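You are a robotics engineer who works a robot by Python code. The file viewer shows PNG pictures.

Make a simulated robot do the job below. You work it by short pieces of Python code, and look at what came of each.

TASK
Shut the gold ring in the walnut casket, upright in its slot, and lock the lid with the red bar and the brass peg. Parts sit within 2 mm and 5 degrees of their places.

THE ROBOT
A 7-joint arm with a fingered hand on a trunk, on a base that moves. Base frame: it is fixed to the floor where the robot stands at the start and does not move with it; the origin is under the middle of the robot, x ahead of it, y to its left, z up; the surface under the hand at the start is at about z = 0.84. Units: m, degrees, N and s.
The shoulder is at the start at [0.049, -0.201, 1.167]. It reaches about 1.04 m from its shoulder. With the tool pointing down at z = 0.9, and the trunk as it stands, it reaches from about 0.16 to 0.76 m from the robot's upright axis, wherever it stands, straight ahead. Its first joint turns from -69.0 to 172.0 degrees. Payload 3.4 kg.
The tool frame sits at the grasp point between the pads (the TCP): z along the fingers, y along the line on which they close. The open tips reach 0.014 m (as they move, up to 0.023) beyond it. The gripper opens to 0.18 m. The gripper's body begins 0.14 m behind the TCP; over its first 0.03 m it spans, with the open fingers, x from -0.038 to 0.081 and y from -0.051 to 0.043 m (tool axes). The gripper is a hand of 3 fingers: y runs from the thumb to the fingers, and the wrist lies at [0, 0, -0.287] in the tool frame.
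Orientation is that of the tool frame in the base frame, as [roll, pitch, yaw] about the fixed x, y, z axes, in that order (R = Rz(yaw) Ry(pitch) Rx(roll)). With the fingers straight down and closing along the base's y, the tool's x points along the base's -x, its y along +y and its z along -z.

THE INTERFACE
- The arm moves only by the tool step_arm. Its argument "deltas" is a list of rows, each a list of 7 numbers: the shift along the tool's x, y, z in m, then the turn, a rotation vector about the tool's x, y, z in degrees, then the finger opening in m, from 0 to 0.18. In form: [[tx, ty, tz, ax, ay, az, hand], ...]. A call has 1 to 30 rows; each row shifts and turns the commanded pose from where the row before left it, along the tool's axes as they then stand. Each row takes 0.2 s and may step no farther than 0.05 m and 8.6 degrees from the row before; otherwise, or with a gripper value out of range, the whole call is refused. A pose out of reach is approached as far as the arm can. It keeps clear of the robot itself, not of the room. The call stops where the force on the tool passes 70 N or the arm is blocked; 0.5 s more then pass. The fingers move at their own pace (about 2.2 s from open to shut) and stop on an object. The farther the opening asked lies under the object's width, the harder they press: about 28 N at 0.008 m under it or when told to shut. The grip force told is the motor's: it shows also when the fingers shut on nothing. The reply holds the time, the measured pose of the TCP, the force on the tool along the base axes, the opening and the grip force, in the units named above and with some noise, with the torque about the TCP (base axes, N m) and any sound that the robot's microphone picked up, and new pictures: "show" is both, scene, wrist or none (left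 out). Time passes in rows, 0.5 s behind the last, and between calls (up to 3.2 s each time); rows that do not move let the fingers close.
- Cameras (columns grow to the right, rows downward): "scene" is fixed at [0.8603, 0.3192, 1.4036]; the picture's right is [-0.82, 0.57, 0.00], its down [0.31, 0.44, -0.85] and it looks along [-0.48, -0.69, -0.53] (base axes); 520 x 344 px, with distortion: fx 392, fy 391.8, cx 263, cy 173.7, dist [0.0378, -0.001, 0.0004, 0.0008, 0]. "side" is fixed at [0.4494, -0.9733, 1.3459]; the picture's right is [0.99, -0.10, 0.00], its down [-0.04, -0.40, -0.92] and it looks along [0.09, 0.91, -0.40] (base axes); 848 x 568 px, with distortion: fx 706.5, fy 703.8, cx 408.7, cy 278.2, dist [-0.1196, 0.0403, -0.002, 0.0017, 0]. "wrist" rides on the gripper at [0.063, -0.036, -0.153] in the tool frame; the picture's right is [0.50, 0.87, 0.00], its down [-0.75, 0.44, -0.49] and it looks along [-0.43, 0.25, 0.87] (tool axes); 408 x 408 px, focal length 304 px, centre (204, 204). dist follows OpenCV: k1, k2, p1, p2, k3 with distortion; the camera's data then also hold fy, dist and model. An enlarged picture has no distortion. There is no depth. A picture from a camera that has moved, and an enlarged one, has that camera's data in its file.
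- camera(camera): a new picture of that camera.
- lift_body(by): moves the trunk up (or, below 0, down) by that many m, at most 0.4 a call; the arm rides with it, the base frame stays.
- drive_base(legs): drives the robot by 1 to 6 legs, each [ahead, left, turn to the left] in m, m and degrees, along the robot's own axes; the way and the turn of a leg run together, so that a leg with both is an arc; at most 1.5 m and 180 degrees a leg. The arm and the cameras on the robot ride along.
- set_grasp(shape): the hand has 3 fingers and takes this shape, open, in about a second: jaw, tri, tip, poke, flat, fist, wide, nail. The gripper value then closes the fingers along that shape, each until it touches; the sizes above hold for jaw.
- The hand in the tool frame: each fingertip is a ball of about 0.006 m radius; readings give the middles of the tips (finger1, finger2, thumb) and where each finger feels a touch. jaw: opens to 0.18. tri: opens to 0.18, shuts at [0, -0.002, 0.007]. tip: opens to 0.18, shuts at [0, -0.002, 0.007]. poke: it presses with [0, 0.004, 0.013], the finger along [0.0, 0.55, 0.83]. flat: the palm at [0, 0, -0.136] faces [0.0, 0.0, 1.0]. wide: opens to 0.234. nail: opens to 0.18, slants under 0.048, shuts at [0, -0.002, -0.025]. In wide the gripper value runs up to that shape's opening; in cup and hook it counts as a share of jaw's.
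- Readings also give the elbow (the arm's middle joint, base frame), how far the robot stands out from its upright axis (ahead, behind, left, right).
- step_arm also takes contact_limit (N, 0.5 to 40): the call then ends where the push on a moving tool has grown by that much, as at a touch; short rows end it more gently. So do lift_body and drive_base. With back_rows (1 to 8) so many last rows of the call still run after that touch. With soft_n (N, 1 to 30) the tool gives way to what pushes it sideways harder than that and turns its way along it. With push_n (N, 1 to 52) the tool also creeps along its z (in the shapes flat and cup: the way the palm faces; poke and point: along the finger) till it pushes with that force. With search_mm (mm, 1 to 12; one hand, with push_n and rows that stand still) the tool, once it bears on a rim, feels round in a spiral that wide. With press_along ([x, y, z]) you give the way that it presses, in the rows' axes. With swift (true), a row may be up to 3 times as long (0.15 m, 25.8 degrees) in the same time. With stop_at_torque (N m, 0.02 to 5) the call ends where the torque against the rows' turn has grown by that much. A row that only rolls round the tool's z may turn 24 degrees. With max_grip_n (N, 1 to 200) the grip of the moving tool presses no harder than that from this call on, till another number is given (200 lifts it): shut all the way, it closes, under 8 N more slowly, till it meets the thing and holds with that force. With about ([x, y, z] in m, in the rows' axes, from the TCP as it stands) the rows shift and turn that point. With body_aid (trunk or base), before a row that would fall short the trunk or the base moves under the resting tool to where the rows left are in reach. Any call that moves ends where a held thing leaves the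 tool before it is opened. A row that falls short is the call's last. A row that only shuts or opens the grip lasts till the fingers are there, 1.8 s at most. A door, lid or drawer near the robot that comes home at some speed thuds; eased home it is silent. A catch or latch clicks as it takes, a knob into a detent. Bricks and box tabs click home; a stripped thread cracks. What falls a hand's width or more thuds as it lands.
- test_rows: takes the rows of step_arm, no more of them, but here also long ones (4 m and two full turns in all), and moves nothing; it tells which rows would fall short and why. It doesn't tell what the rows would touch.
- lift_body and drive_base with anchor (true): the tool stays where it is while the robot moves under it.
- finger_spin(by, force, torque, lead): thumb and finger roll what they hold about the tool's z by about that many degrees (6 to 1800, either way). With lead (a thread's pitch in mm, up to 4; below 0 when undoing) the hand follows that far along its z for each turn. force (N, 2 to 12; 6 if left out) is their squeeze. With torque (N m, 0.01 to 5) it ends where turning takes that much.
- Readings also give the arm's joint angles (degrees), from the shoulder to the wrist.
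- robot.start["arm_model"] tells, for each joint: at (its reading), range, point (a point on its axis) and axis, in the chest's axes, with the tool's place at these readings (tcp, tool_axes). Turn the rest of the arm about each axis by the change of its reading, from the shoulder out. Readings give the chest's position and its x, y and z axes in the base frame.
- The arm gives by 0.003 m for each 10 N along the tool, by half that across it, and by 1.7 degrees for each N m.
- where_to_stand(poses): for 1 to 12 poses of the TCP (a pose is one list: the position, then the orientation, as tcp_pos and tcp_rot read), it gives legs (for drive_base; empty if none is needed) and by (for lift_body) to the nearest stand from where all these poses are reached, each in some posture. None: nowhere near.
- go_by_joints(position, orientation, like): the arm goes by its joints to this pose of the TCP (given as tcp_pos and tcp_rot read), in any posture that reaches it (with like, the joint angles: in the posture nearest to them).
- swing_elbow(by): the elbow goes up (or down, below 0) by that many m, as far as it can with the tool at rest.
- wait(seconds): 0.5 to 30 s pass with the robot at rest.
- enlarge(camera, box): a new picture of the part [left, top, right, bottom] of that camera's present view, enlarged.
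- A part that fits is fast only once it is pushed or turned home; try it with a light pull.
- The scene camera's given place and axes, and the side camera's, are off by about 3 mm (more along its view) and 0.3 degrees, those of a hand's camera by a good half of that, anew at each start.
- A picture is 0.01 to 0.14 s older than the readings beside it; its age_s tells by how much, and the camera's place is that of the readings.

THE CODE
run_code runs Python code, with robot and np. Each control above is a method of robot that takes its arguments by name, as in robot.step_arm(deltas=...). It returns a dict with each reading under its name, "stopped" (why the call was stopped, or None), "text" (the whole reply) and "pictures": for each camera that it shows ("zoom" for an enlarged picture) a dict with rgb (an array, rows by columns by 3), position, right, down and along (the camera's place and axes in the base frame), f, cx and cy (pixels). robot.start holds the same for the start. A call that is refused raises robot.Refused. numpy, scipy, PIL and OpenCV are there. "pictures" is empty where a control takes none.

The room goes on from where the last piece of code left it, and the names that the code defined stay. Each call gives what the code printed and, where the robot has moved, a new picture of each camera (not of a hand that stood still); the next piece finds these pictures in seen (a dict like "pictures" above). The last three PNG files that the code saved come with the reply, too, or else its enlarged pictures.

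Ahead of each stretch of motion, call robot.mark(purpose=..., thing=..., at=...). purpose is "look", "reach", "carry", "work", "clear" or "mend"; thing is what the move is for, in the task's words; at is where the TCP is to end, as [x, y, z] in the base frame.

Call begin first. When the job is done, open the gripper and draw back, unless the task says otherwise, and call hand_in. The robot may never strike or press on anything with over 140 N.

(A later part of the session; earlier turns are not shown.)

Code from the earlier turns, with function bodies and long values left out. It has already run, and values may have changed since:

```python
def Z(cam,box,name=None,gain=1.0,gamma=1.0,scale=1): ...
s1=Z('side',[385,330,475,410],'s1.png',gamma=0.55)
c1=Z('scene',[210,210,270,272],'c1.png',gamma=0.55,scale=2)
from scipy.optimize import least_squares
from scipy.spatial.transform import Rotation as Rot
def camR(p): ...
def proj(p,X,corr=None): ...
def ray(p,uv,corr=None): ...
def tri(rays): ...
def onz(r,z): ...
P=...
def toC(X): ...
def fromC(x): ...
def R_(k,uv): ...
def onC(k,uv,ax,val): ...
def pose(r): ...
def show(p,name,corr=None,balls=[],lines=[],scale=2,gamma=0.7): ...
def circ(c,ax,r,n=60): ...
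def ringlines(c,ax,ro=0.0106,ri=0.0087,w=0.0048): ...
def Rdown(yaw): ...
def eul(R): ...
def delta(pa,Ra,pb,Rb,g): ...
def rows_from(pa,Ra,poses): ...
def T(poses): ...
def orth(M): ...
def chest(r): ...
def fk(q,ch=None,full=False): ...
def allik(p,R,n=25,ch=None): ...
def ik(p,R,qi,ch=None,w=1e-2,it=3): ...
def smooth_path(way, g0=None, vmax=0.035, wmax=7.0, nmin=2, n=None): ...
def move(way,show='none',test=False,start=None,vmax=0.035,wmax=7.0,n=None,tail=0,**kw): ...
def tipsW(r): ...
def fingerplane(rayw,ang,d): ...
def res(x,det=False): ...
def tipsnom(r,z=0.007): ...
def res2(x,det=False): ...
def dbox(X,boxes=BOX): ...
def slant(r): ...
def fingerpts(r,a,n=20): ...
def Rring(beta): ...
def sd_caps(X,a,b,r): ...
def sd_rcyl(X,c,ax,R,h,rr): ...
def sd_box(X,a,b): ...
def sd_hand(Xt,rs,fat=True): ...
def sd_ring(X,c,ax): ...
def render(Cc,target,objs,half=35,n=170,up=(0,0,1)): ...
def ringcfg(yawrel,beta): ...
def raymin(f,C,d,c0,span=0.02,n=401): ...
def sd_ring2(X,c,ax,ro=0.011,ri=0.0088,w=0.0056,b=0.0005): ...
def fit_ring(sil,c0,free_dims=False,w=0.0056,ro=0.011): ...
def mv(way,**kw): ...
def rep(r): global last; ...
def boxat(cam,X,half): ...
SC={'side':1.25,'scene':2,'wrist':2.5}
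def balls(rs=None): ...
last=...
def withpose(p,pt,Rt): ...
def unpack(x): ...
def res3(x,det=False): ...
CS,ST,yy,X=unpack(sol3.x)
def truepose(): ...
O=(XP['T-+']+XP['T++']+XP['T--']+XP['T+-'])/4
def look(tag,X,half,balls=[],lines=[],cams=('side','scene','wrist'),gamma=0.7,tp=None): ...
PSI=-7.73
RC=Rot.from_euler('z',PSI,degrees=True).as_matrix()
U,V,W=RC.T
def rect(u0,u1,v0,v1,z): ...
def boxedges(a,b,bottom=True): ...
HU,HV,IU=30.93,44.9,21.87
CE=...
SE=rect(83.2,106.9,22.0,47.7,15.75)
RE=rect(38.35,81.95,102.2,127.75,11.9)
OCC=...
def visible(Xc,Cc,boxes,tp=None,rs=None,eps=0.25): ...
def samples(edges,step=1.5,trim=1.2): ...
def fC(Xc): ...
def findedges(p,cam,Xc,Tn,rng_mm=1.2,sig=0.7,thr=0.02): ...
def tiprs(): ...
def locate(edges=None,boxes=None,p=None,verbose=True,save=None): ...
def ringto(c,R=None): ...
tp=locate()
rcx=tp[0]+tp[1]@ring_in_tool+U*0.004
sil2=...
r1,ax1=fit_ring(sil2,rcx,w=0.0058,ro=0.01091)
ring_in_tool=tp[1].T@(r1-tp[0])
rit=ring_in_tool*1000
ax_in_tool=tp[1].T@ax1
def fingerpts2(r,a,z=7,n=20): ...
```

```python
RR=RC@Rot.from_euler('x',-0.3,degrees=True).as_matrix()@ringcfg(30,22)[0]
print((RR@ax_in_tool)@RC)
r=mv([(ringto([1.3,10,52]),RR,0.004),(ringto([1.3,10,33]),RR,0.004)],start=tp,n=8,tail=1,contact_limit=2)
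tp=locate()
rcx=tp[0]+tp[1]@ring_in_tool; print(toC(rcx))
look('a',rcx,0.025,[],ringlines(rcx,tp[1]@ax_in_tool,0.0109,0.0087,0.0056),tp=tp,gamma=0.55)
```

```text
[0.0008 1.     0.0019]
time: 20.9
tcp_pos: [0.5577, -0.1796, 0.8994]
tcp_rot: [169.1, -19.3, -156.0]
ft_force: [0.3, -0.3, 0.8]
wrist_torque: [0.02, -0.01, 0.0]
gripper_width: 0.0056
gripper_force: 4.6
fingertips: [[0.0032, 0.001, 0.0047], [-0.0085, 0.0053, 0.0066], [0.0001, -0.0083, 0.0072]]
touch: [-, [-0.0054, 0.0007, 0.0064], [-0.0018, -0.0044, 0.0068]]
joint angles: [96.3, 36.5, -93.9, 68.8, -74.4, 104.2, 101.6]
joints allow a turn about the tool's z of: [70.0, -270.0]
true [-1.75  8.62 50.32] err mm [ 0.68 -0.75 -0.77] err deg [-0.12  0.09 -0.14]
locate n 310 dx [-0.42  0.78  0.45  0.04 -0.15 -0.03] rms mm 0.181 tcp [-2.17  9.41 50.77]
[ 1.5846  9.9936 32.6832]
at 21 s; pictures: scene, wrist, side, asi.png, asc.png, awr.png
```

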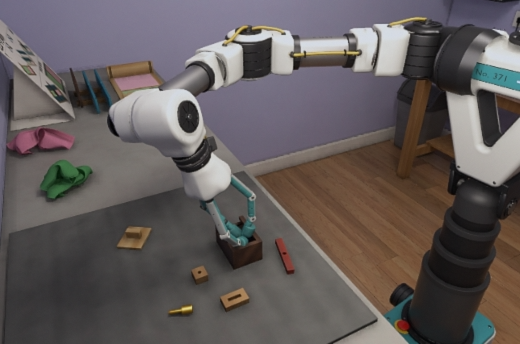

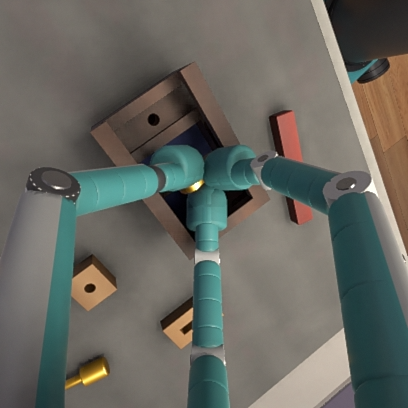

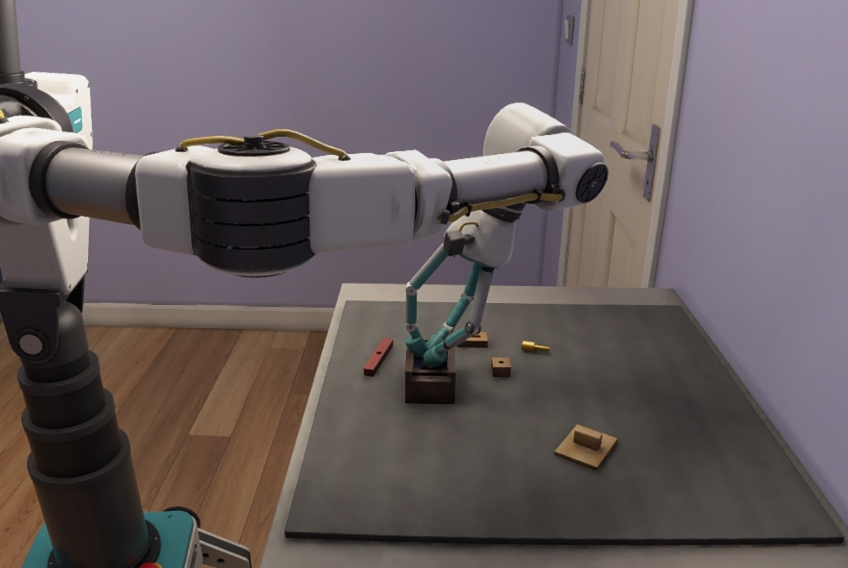

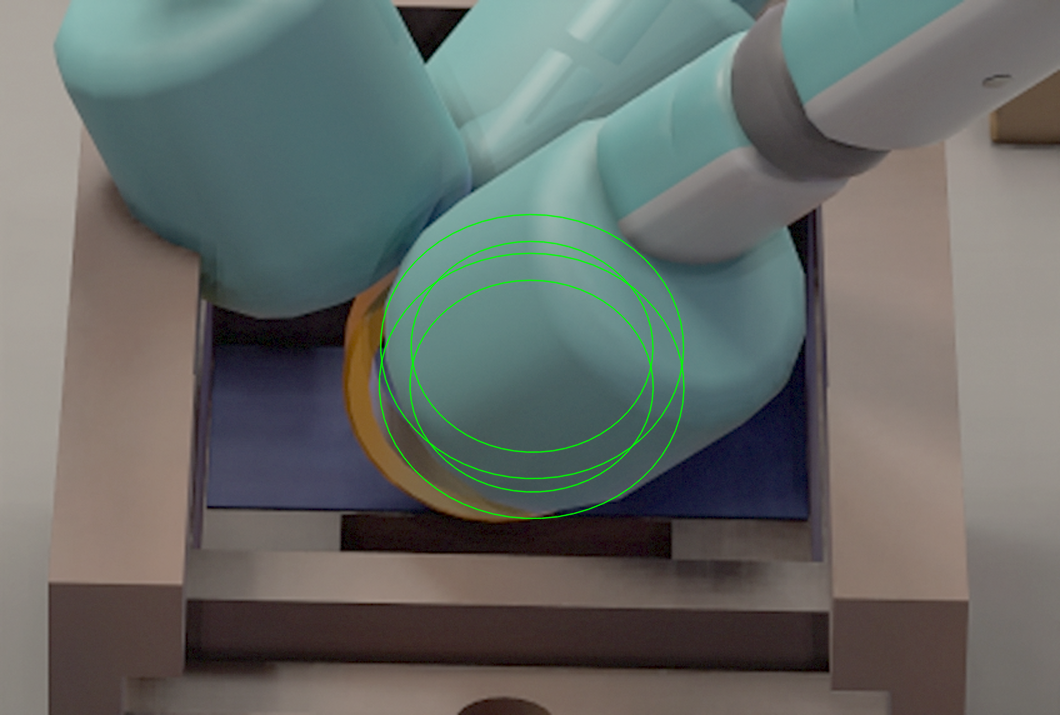

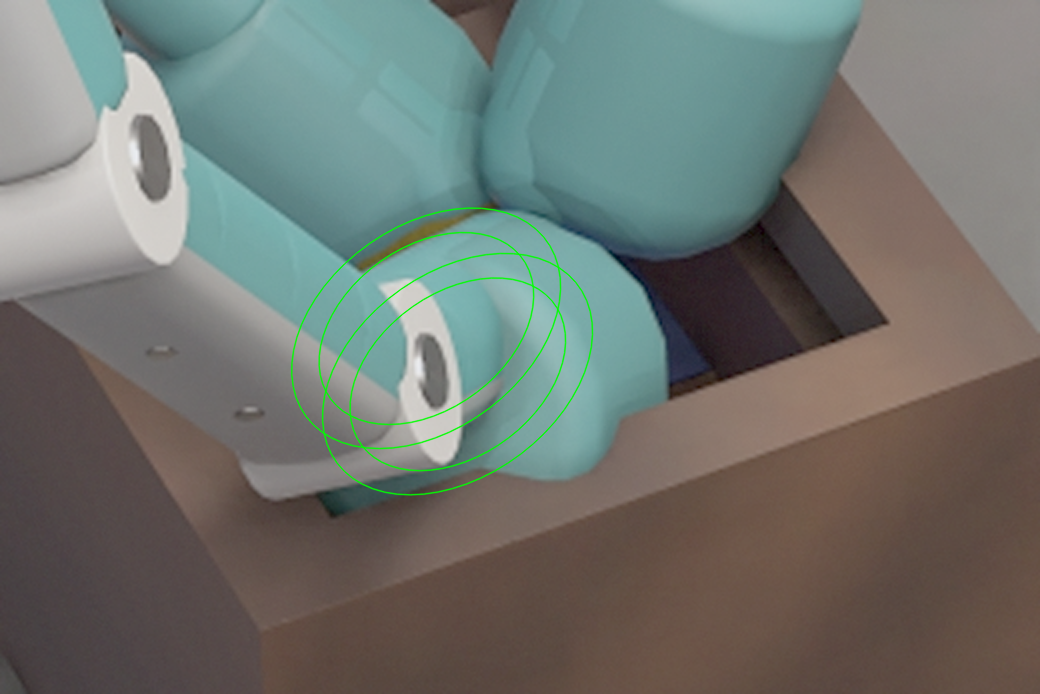

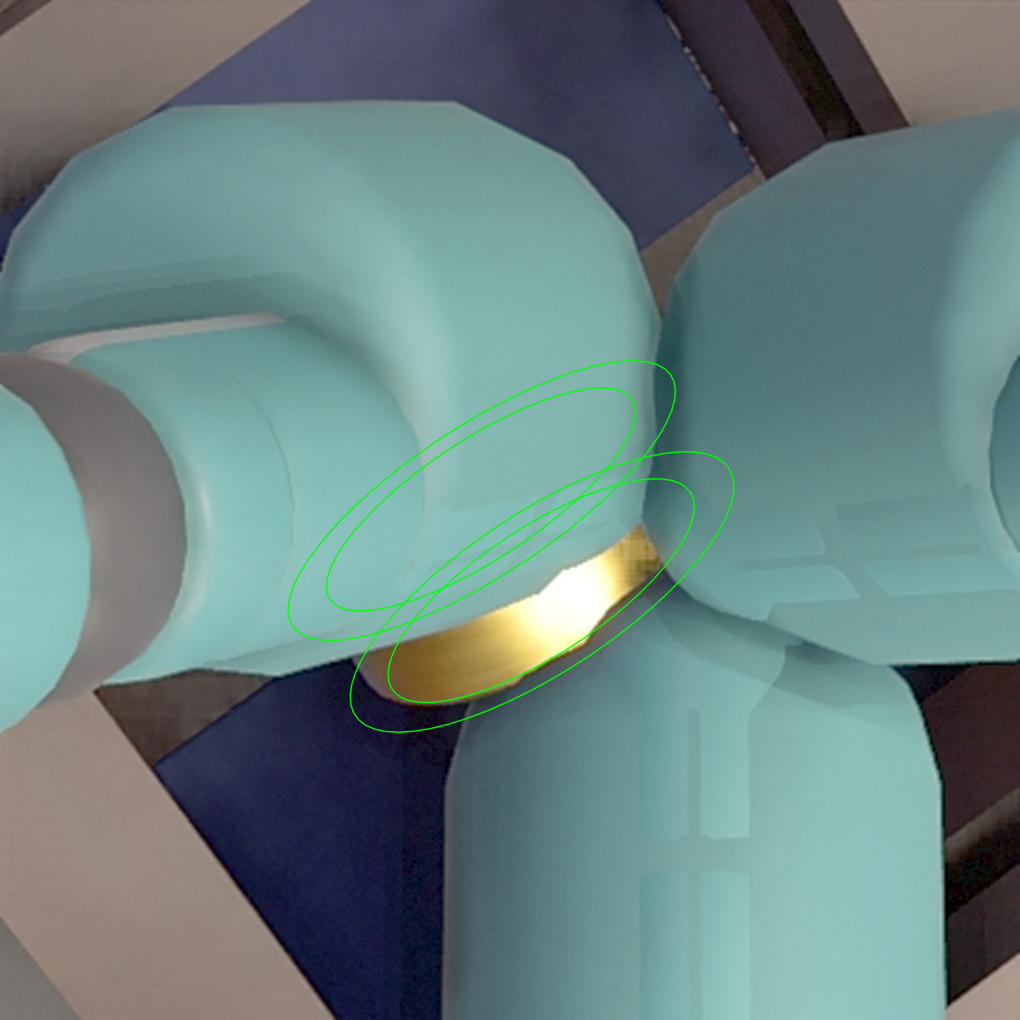

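```python
r=rep(robot.wait(seconds=0.5))
tp=locate()
rcx=tp[0]+tp[1]@ring_in_tool-U*0.0025
look('a',rcx-W*0.004,0.013,[],[],tp=tp,cams=('side',),gamma=0.5)
look('a',rcx+U*0.003+W*0.004,0.014,[],[],tp=tp,cams=('wrist',),gamma=0.6)
```

```text
time: 21.4
tcp_pos: [0.5577, -0.1796, 0.8995]
tcp_rot: [169.1, -19.3, -156.0]
ft_force: [-0.9, -0.3, 0.1]
mean force: [0.15, -0.05, -0.4]
wrist_torque: [-0.01, 0.04, -0.03]
gripper_width: 0.0056
gripper_force: 4.5
fingertips: [[0.0032, 0.001, 0.0047], [-0.0073, 0.0049, 0.007], [0.0001, -0.0083, 0.0072]]
touch: [-, [-0.0045, 0.001, 0.0073], [-0.0018, -0.0045, 0.0075]]
joint angles: [96.3, 36.5, -93.8, 68.8, -74.4, 104.2, 101.6]
locate n 316 dx [-0.43  0.74  0.41  0.04 -0.16 -0.03] rms mm 0.184 tcp [-2.18  9.36 50.82]
at 21 s; pictures: scene, wrist, side, asi.png, awr.png
```

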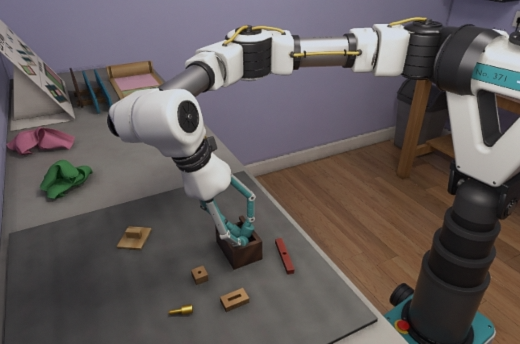

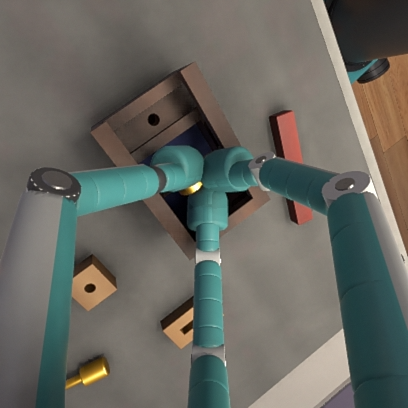

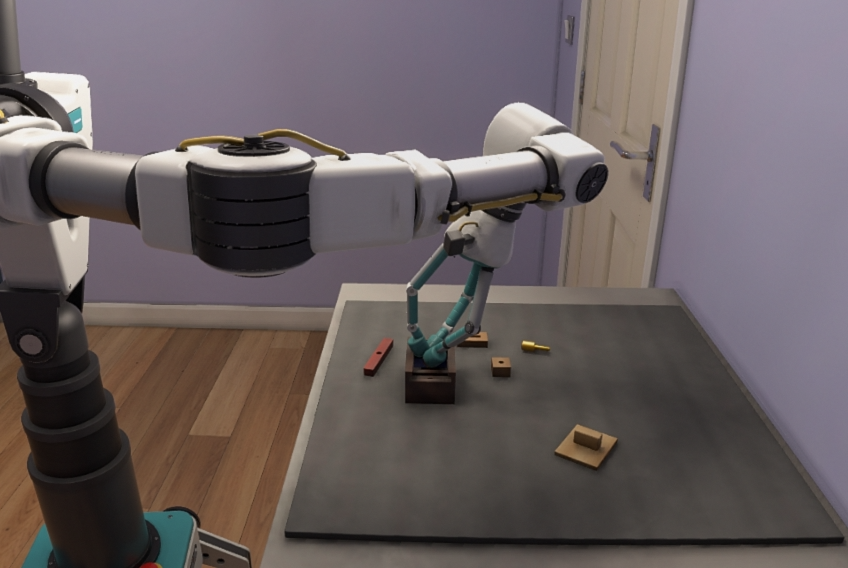

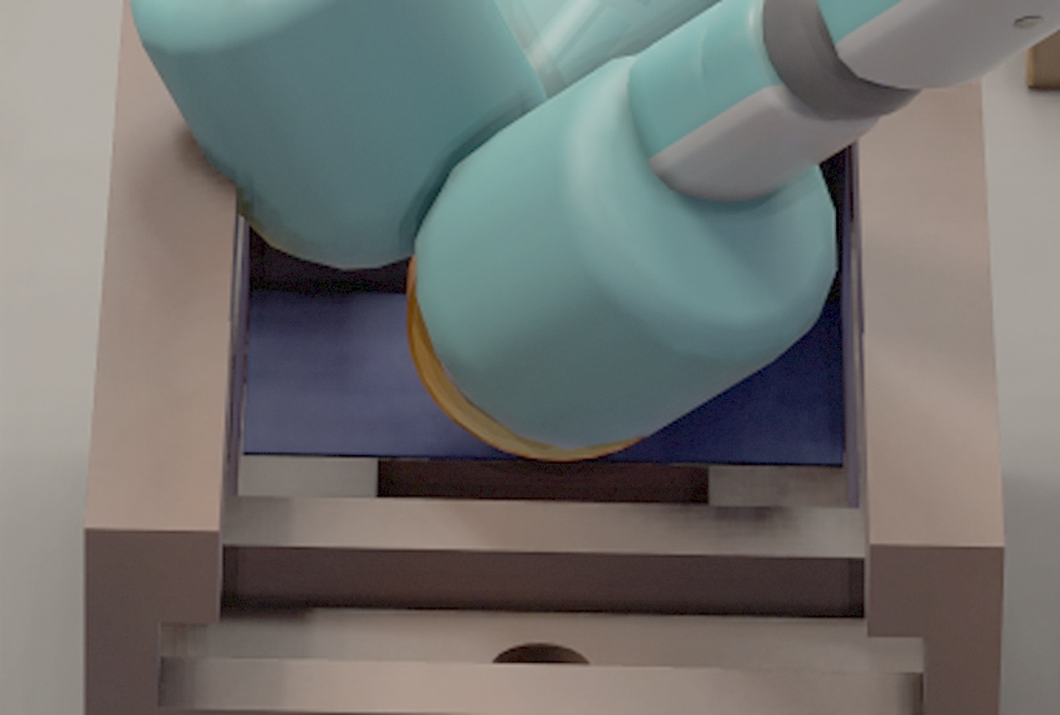

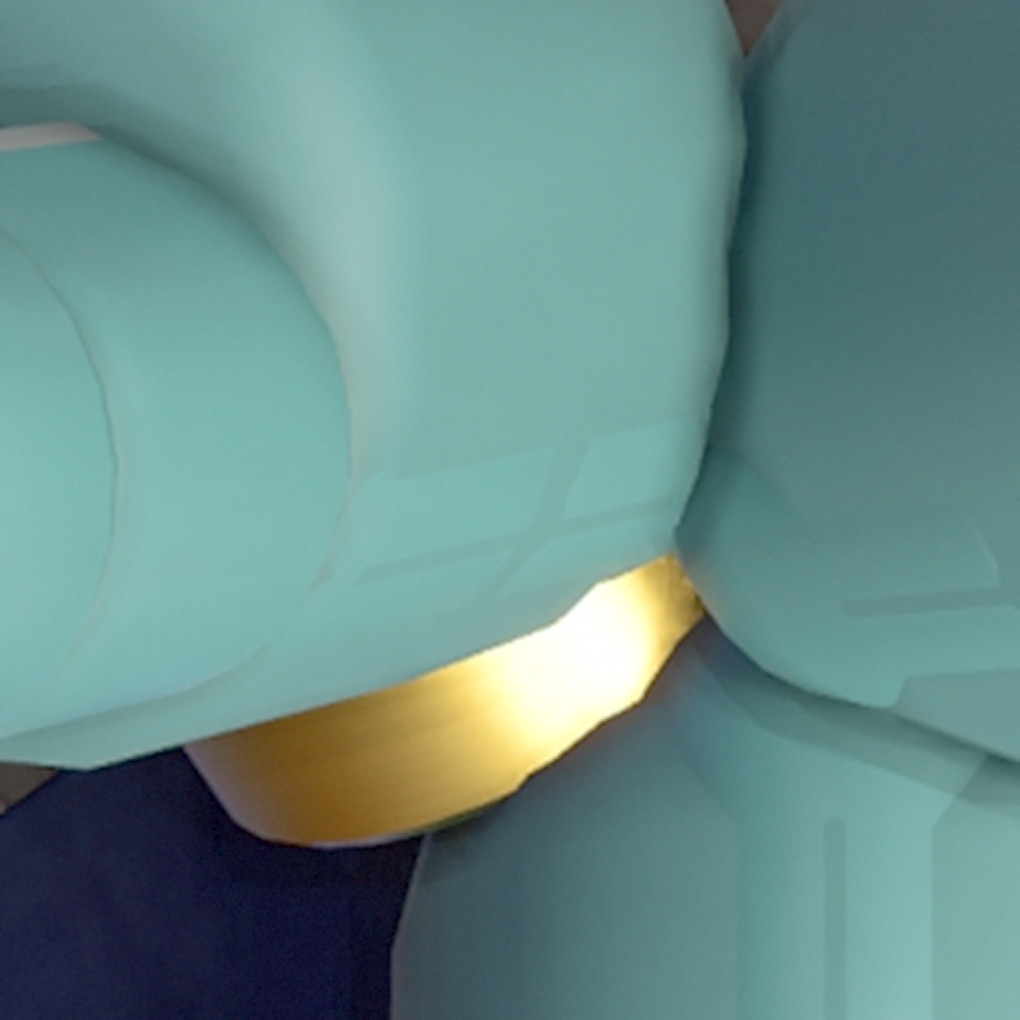

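```python
sil2={'asi':[(408,275),(408,330),(420,372),(445,410),(480,440),(520,456),(560,461),(600,456),(640,440)],
 'awr':[(183,748),(207,785),(235,822),(265,840),(320,849),(370,845),(420,834),(470,816),(510,795)]}
r1,ax1=fit_ring(sil2,rcx+U*0.002,w=0.0058,ro=0.01091); print(toC(r1),ax1@RC)
def fit_ring_c(sil,c0,tilt,yaw=None):
    rays=[R_(k,uv) for k,pts in sil.items() for uv in pts]
    def f(x):
        c=c0+RC@x[:3]/1000; ax=RC@Rot.from_euler('xz',[tilt,x[3]],degrees=True).apply([0,1,0])
        return np.array([raymin(lambda X:sd_ring2(X,c,ax,0.01091,0.0087,0.0058),C,d,c0) for C,d in rays])*1000
    s=least_squares(f,np.zeros(4),jac='3-point'); c=toC(c0)+s.x[:3]
    print('tilt',tilt,'c',c.round(2),'yaw',s.x[3].round(2),'rms',np.sqrt(np.mean(s.fun**2)).round(3),'top v',(c[1]-9.9*np.sin(np.radians(tilt))).round(2),'bottom v',(c[1]+10.5*np.sin(np.radians(tilt))).round(2))
for t in (-4,-2,0,2,4): fit_ring_c(sil2,r1,t)
for k,c in(('asi','side'),('awr','wrist')): show(P[k][0],k+'.png',CS[c],lines=ringlines(r1,ax1,0.0109,0.0087,0.0056),scale=SC[c])
print('touch',[toC(tp[0]+tp[1]@np.array(t)).round(1) for t in last['touch'] if t is not None and len(t)==3])
print([onC('asi',uv,2,18.4).round(2) for uv in [(378,461),(709,466)]])
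```

```text
fit [-0.03 -0.61  0.72 -2.84  2.1 ] res [ 0.08  0.1  -0.09 -0.13  0.01  0.03  0.05  0.04  0.   -0.09  0.    0.04  0.03  0.01  0.01  0.03  0.01 -0.08]
[ 1.0485  9.3434 33.4558] [-0.0366  0.9981 -0.0496]
tilt -4 c [ 1.06  9.12 33.63] yaw 2.54 rms 0.064 top v 9.81 bottom v 8.39
tilt -2 c [ 1.03  9.62 33.26] yaw 0.97 rms 0.064 top v 9.97 bottom v 9.26
tilt 0 c [ 1.02  9.85 33.03] yaw 1.54 rms 0.082 top v 9.85 bottom v 9.85
tilt 2 c [ 0.97 10.44 32.57] yaw -0.21 rms 0.112 top v 10.1 bottom v 10.81
tilt 4 c [ 0.94 10.93 32.16] yaw -1.02 rms 0.145 top v 10.24 bottom v 11.66
touch [array([-1.7, 12.4, 42.8]), array([-1.5,  6.3, 42.5])]
[array([-11.99,  12.97,  18.4 ]), array([11.98, 13.07, 18.4 ])]
at 21 s; pictures: asi.png, awr.png
```

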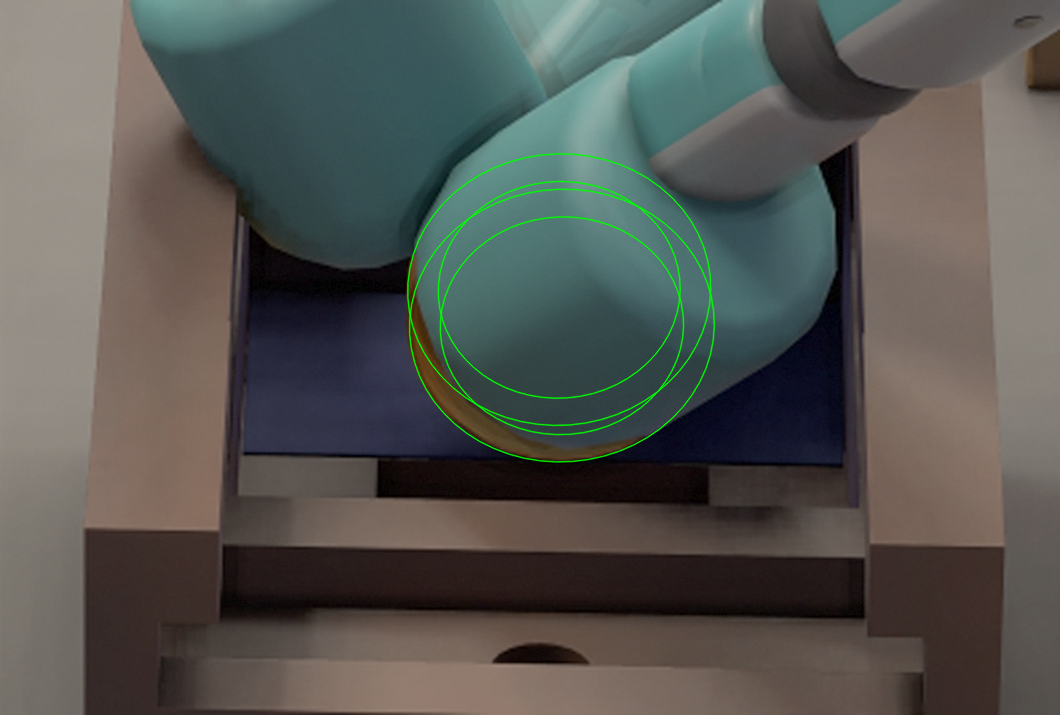

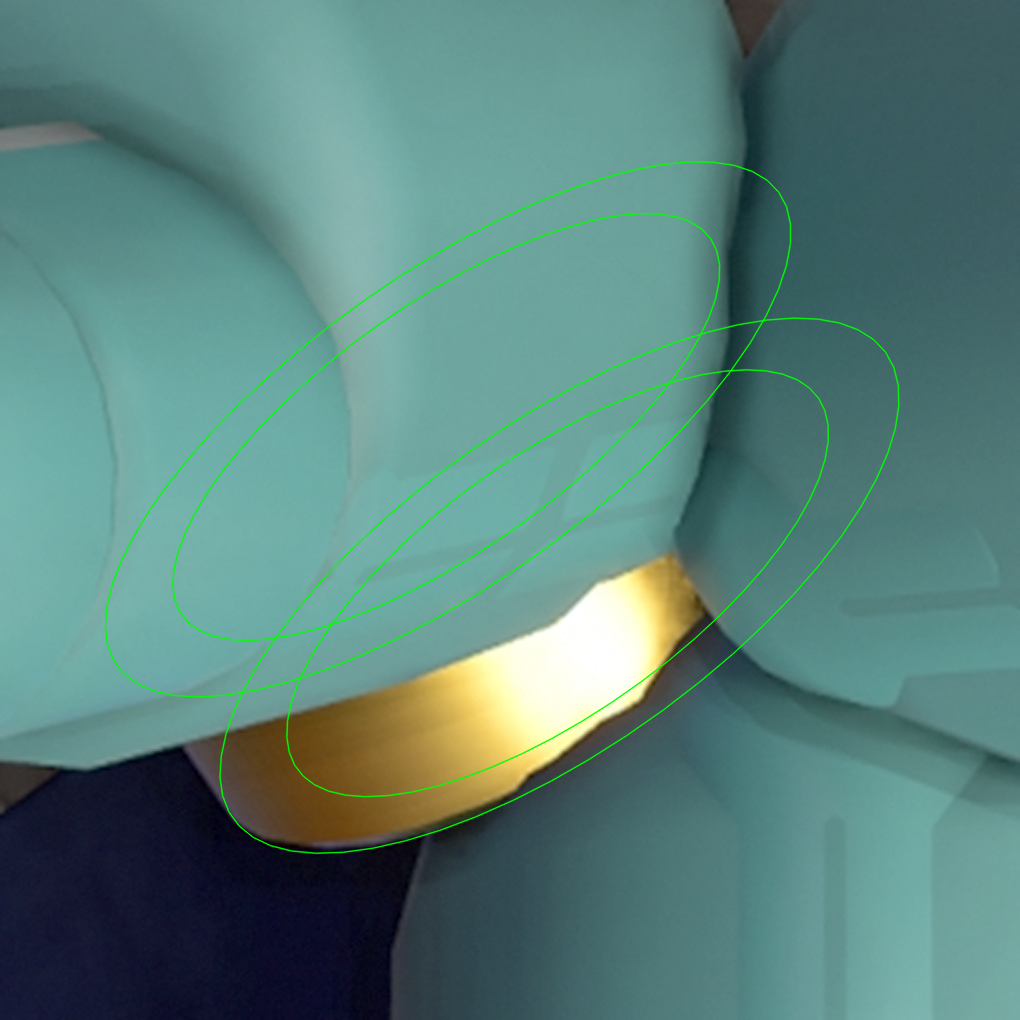

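```python
tp0=tp
r=mv([(tp[0]+RC@np.array([0.2,0.15,-5.3])/1000,tp[1],0.004)],start=tp,n=4,tail=1,contact_limit=1.5)
tp=locate()
rcx=r1+(tp[0]-tp0[0]); print(toC(rcx))
look('a',rcx-W*0.004,0.013,[],ringlines(rcx,ax1,0.0109,0.0087,0.0056),tp=tp,cams=('side',),gamma=0.5)
look('b',rcx-W*0.004,0.013,[],[],tp=tp,cams=('side',),gamma=0.4)
look('a',rcx+U*0.003+W*0.004,0.014,[],ringlines(rcx,ax1,0.0109,0.0087,0.0056),tp=tp,cams=('wrist',),gamma=0.6)
```

```text
time: 23.1
tcp_pos: [0.5583, -0.1797, 0.8942]
tcp_rot: [168.8, -19.3, -156.0]
ft_force: [-0.8, -1.4, 0.5]
wrist_torque: [0.02, -0.02, 0.0]
gripper_width: 0.0046
gripper_force: 1.6
fingertips: [[0.0039, 0.0026, 0.006], [-0.0073, 0.0049, 0.007], [0.0001, -0.0083, 0.0072]]
touch: [-, [-0.0091, 0.0039, 0.0051], [-0.0024, -0.0035, 0.0076]]
joint angles: [95.9, 36.6, -93.9, 68.9, -74.5, 103.8, 101.5]
joints allow a turn about the tool's z of: [70.0, -270.0]
true [-1.14  8.6  45.12] err mm [ 0.83 -0.91 -0.41] err deg [-0.04  0.16  0.05]
locate n 323 dx [-1.46  0.56  0.98  0.02 -0.2  -0.05] rms mm 0.166 tcp [-2.6   9.17 46.09]
[ 0.6237  9.1498 28.7262]
at 23 s; pictures: scene, wrist, side, asi.png, bsi.png, awr.png
```

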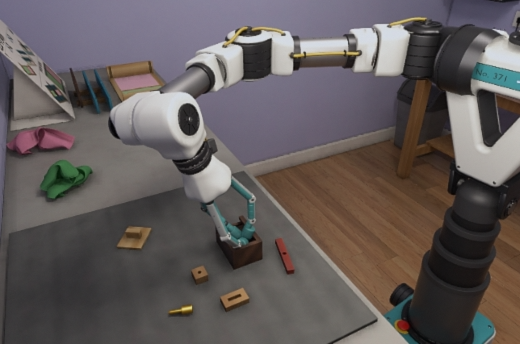

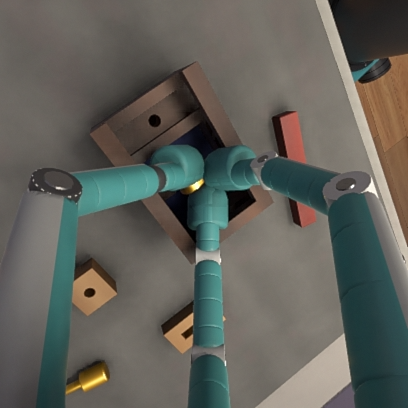

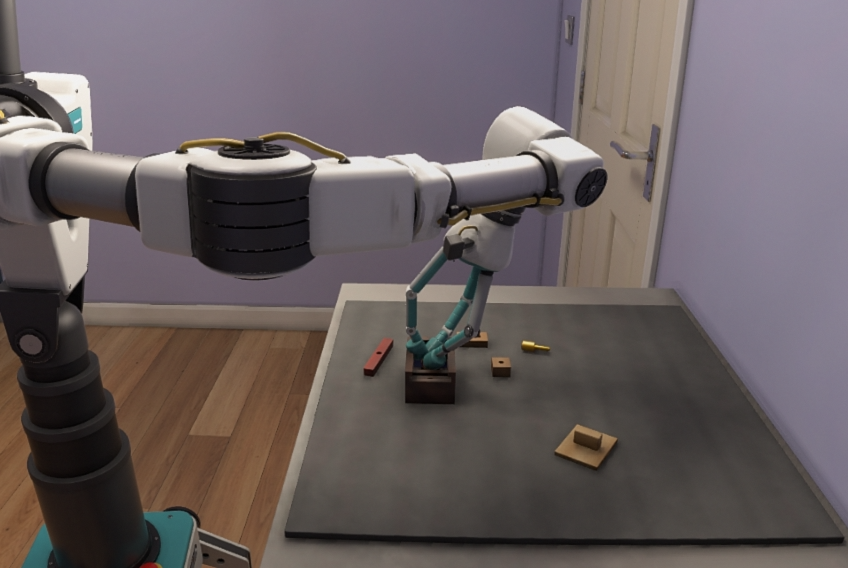

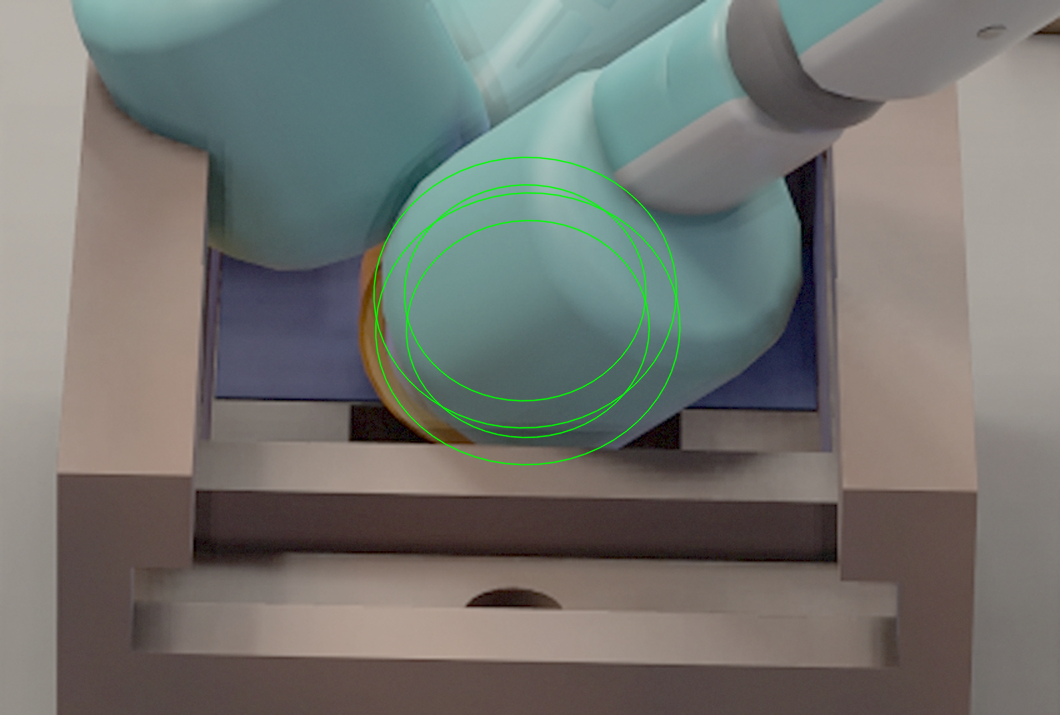

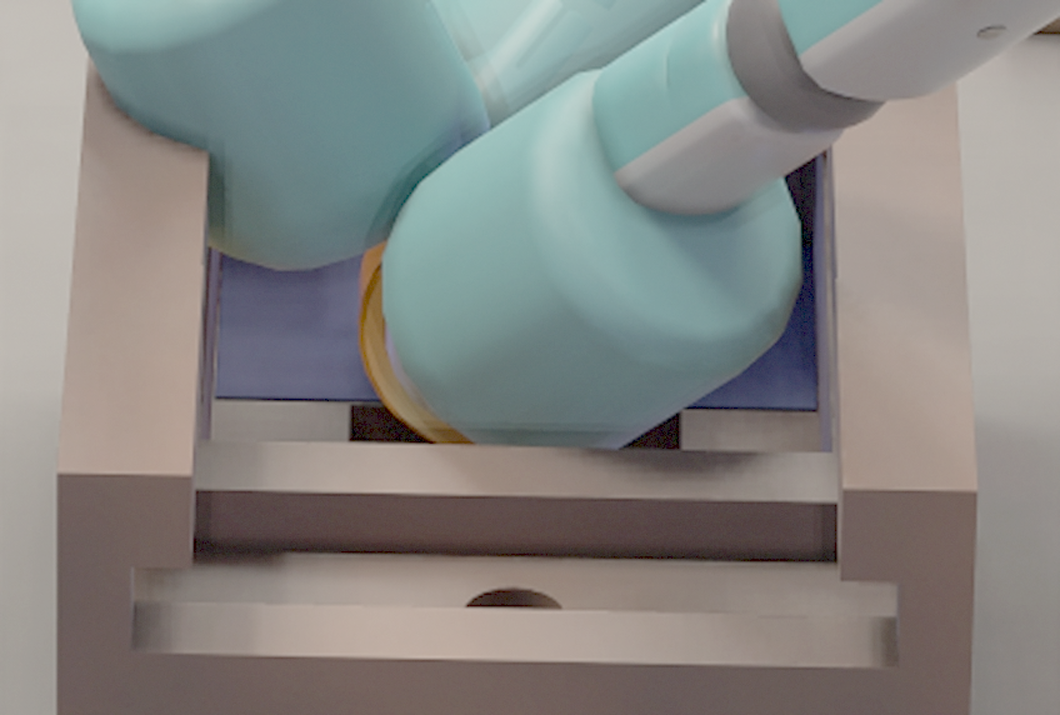

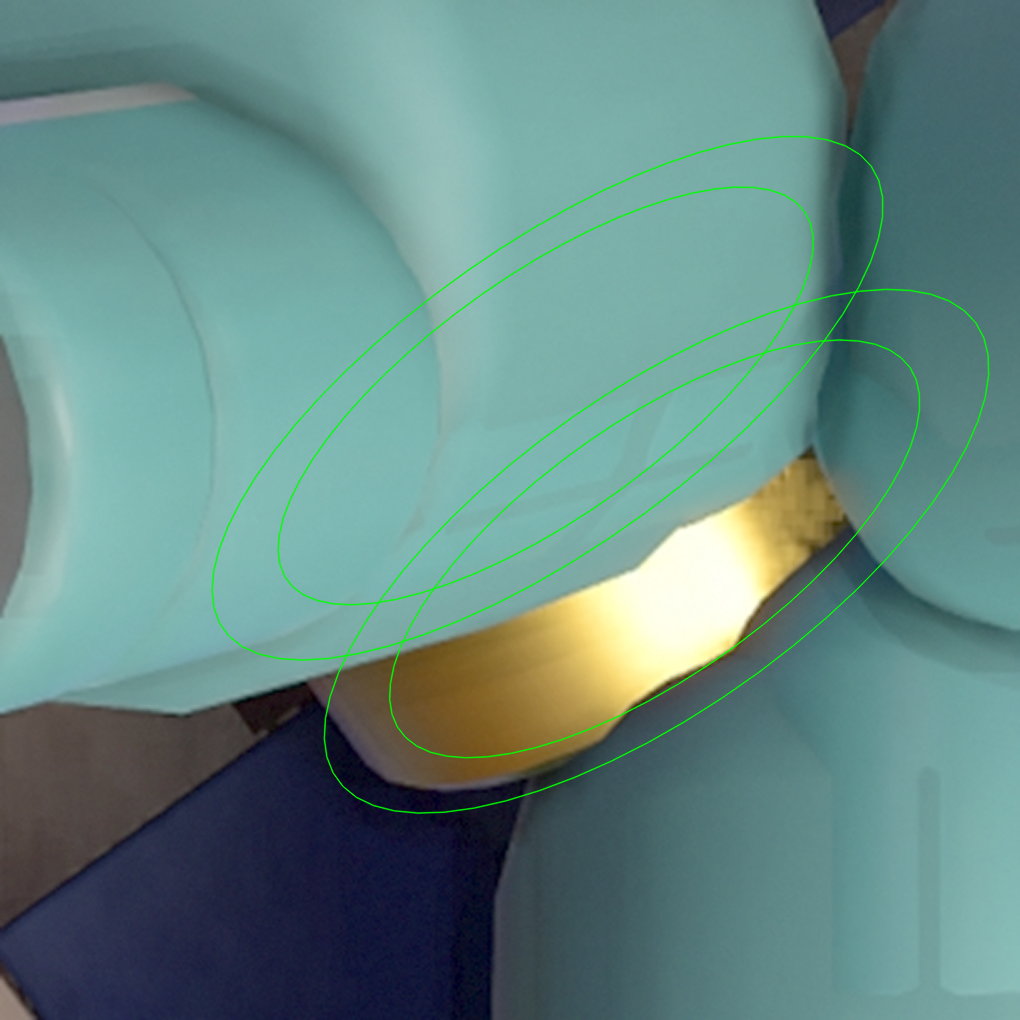

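```python
robot.mark(purpose='clear',thing='gold ring',at=[float(x) for x in tp[0]+W*0.03])
offs=[(0.5,-0.2,0),(0.7,-0.3,0.2),(0.8,-0.3,2),(1,-0.5,7),(1.2,-1,16),(1.5,-2,26),(1.5,-3,32)]
poses=[(tp[0]+RC@np.array(o)/1000,tp[1],g) for o,g in zip(offs,[0.012]*4+[0.016,0.024,0.034])]
r=rep(robot.step_arm(deltas=rows_from(*tp,poses)))
tp=locate()
rs_=fromC([0,10,21.3])
look('a',rs_,0.022,[],ringlines(rs_,V,0.0109,0.0087,0.0056),tp=tp,gamma=0.55)
```

```text
time: 25.7
tcp_pos: [0.5596, -0.1823, 0.9268]
tcp_rot: [168.9, -19.3, -156.0]
ft_force: [0.0, 0.8, -0.4]
wrist_torque: [0.01, 0.01, 0.01]
gripper_width: 0.0326
gripper_force: 0.1
fingertips: [[0.0195, 0.0109, 0.0078], [-0.0207, 0.0109, 0.0066], [0.0001, -0.0242, 0.0078]]
joint angles: [98.2, 36.6, -93.1, 68.4, -73.6, 106.6, 101.7]
joints allow a turn about the tool's z of: [70.0, -270.0]
locate n 338 dx [-2.58 -1.75 -0.2   0.35 -0.99  0.19] rms mm 0.266 tcp [-2.08  4.46 77.52]
at 26 s; pictures: scene, wrist, side, asi.png, asc.png, awr.png
```

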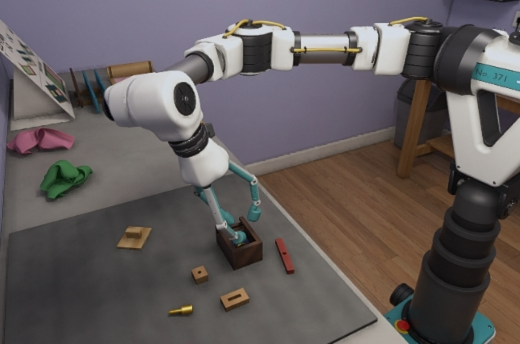

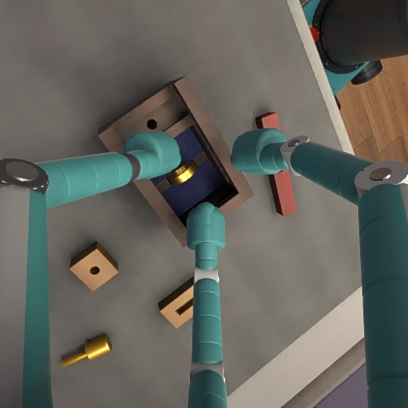

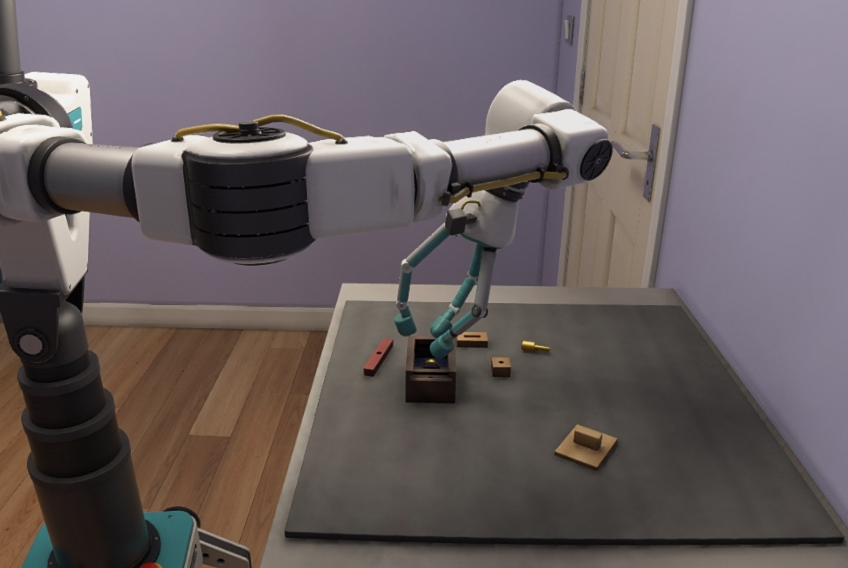

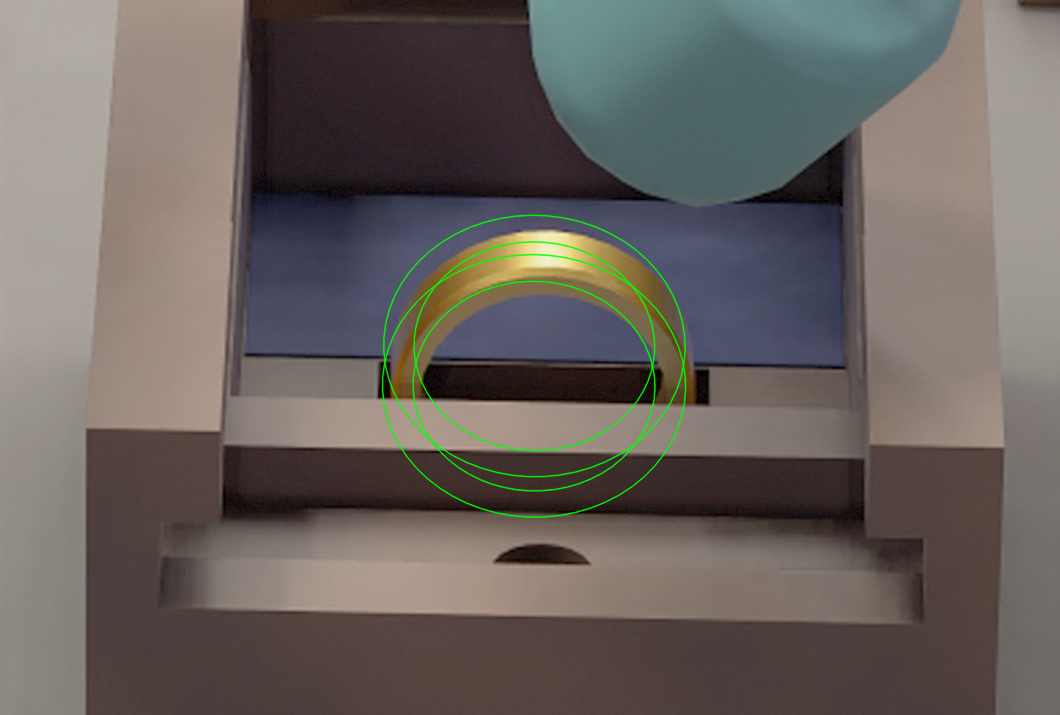

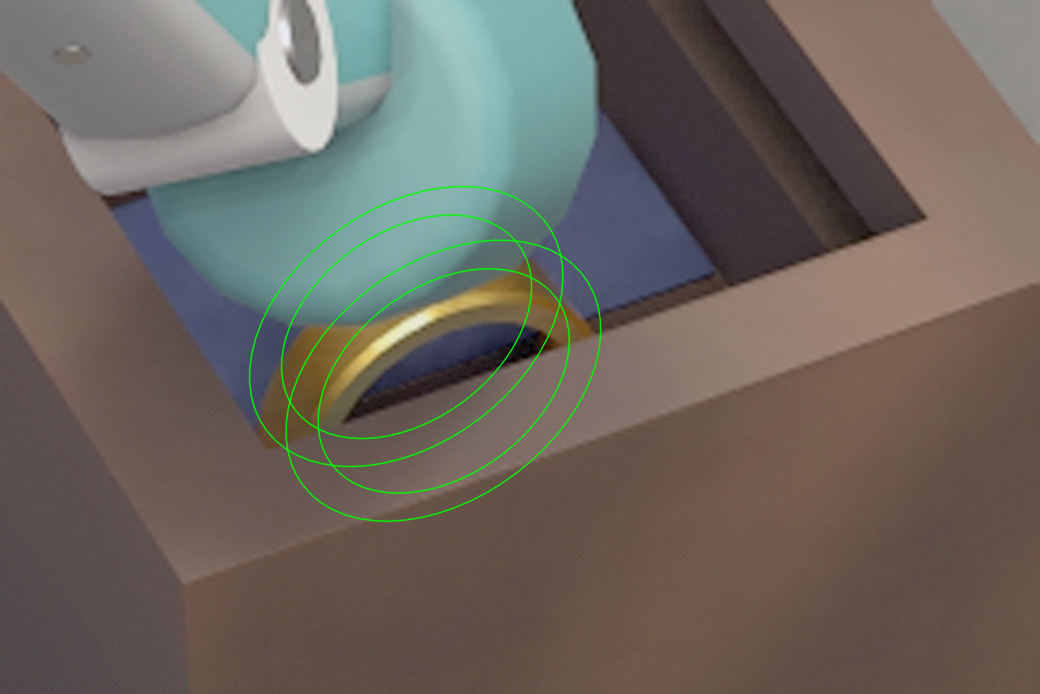

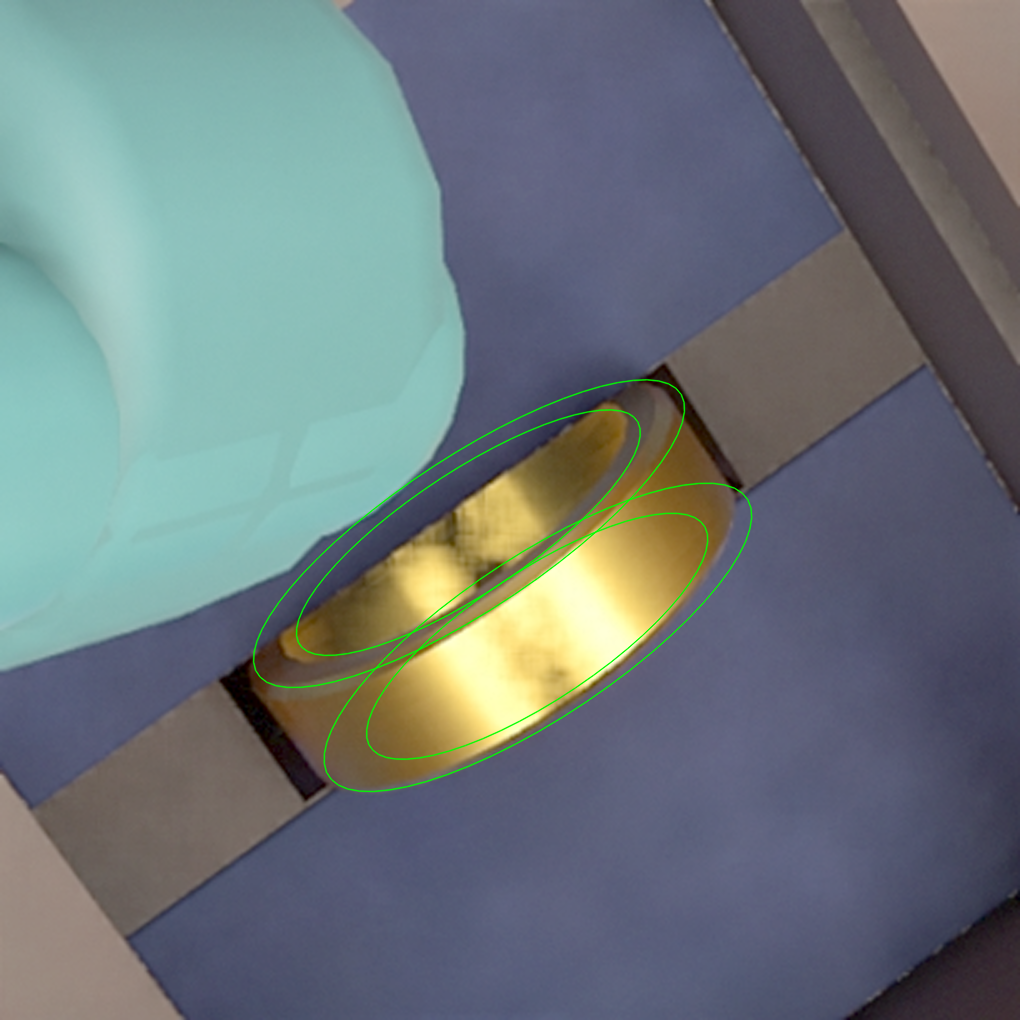

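```python
O0=O.copy(); RC0=RC.copy(); PSI0=PSI
def setC(Onew,psi):
    global O,RC,PSI,U,V,W
    O=np.array(Onew); PSI=psi; RC=Rot.from_euler('z',psi,degrees=True).as_matrix(); U,V,W=RC.T
def statE(edges): return [tuple(toC(O0+RC0@np.array(x)/1000) for x in e) for e in edges]
FE=[((-25.85,-HV,33),(25.85,-HV,33)),((-IU,-HV,39.8),(-IU,-HV,47)),((IU,-HV,39.8),(IU,-HV,47))]
def fitC(extra=[],verbose=True,use=('side','scene'),rngs=(3,1.5,0.8),save=False,pics=None):
    tp=truepose()
    pics=pics or {c:robot.enlarge(camera=c,box=boxat(c,fromC([0,0,28]),0.052))['pictures']['zoom'] for c in use}
    Xc,Tn,I=samples(CE+FE[:1],step=2); Ob,pb=O.copy(),PSI
    for rg in rngs:
        D=[]
        for c,p in pics.items():
            vis=visible(Xc,toC(p['position']),OCC[:7]+extra,tp,tiprs())
            q,n,mm,ok=findedges(p,c,Xc[vis],Tn[vis],rg); D.append((c,p,Xc[vis][ok],q[ok],n[ok],mm[ok]))
        def f(x):
            Rn=Rot.from_euler('z',PSI+x[2],degrees=True).as_matrix(); On=O+RC@np.r_[x[:2],0]/1000
            return np.concatenate([((proj(p,On+X@Rn.T/1000,CS[c])-q)*n).sum(1)*mm for c,p,X,q,n,mm in D])
        s=least_squares(f,np.zeros(3),loss='cauchy',f_scale=0.2 if rg<2 else 0.8); setC(O+RC@np.r_[s.x[:2],0]/1000,PSI+s.x[2])
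    if verbose: print('casket moved',((O-Ob)@RC*1000).round(2),round(PSI-pb,2),'total',((O-O0)@RC0*1000).round(2),round(PSI-PSI0,2),'n',len(s.fun),'med',np.median(np.abs(s.fun)).round(3))
    if save:
        for c,p in pics.items(): show(p,'fc_'+c+'.png',CS[c],lines=[fC(np.array(e)) for e in CE+FE],scale=SC[c])
fitC(pics={'side':s1,'scene':c1}); Oref,psiref=O.copy(),PSI
fitC(save=True)
tp=locate(edges=CE+statE(SE+RE))
P['awr']=(withpose(P['awr'][0],*tp),2.5,'wrist')
sil3={'asi':[(545,229),(490,238),(445,265),(410,305),(392,365),(600,240),(650,273),(683,320),(695,385)],
 'awr':[(665,388),(700,435),(735,490),(725,545),(670,615),(590,685),(500,745),(420,782),(370,790),(335,780),(290,735),(255,690)],'asc':[(262,420),(280,370),(300,335),(535,265),(570,305),(590,330)]}
r1,ax1=fit_ring(sil3,fromC([0,10,20]),w=0.0058,ro=0.01091); print(toC(r1),ax1@RC)
show(P['awr'][0],'awr.png',CS['wrist'],lines=ringlines(r1,ax1,0.0109,0.0087,0.0056)+[fC(np.array(e)) for e in rect(-12,12,6.6,13.4,18.3)],scale=2.5)
```

```text
casket moved [-0.08  0.03  0.  ] -0.06 total [-0.08  0.03  0.  ] -0.06 n 468 med 0.08
casket moved [0.75 2.18 0.  ] -0.07 total [0.68 2.21 0.  ] -0.13 n 464 med 0.091
locate n 349 dx [-1.39  0.39 -0.6   0.03 -0.18 -0.1 ] rms mm 0.176 tcp [-1.58  4.39 77.12]
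fit [-0.11  0.1  -1.29  0.5   1.64] res [ 0.27  0.2  -0.07 -0.17 -0.08  0.18 -0.04 -0.04  0.12  0.21  0.26  0.2   0.05 -0.06 -0.09 -0.04  0.01 -0.09 -0.24  0.07  0.12 -0.04 -0.13  0.   -0.17 -0.16
 -0.1 ]
[-0.1099 10.0986 18.7132] [-0.0286  0.9996  0.0087]
at 26 s; pictures: fc_side.png, fc_scene.png, awr.png
```

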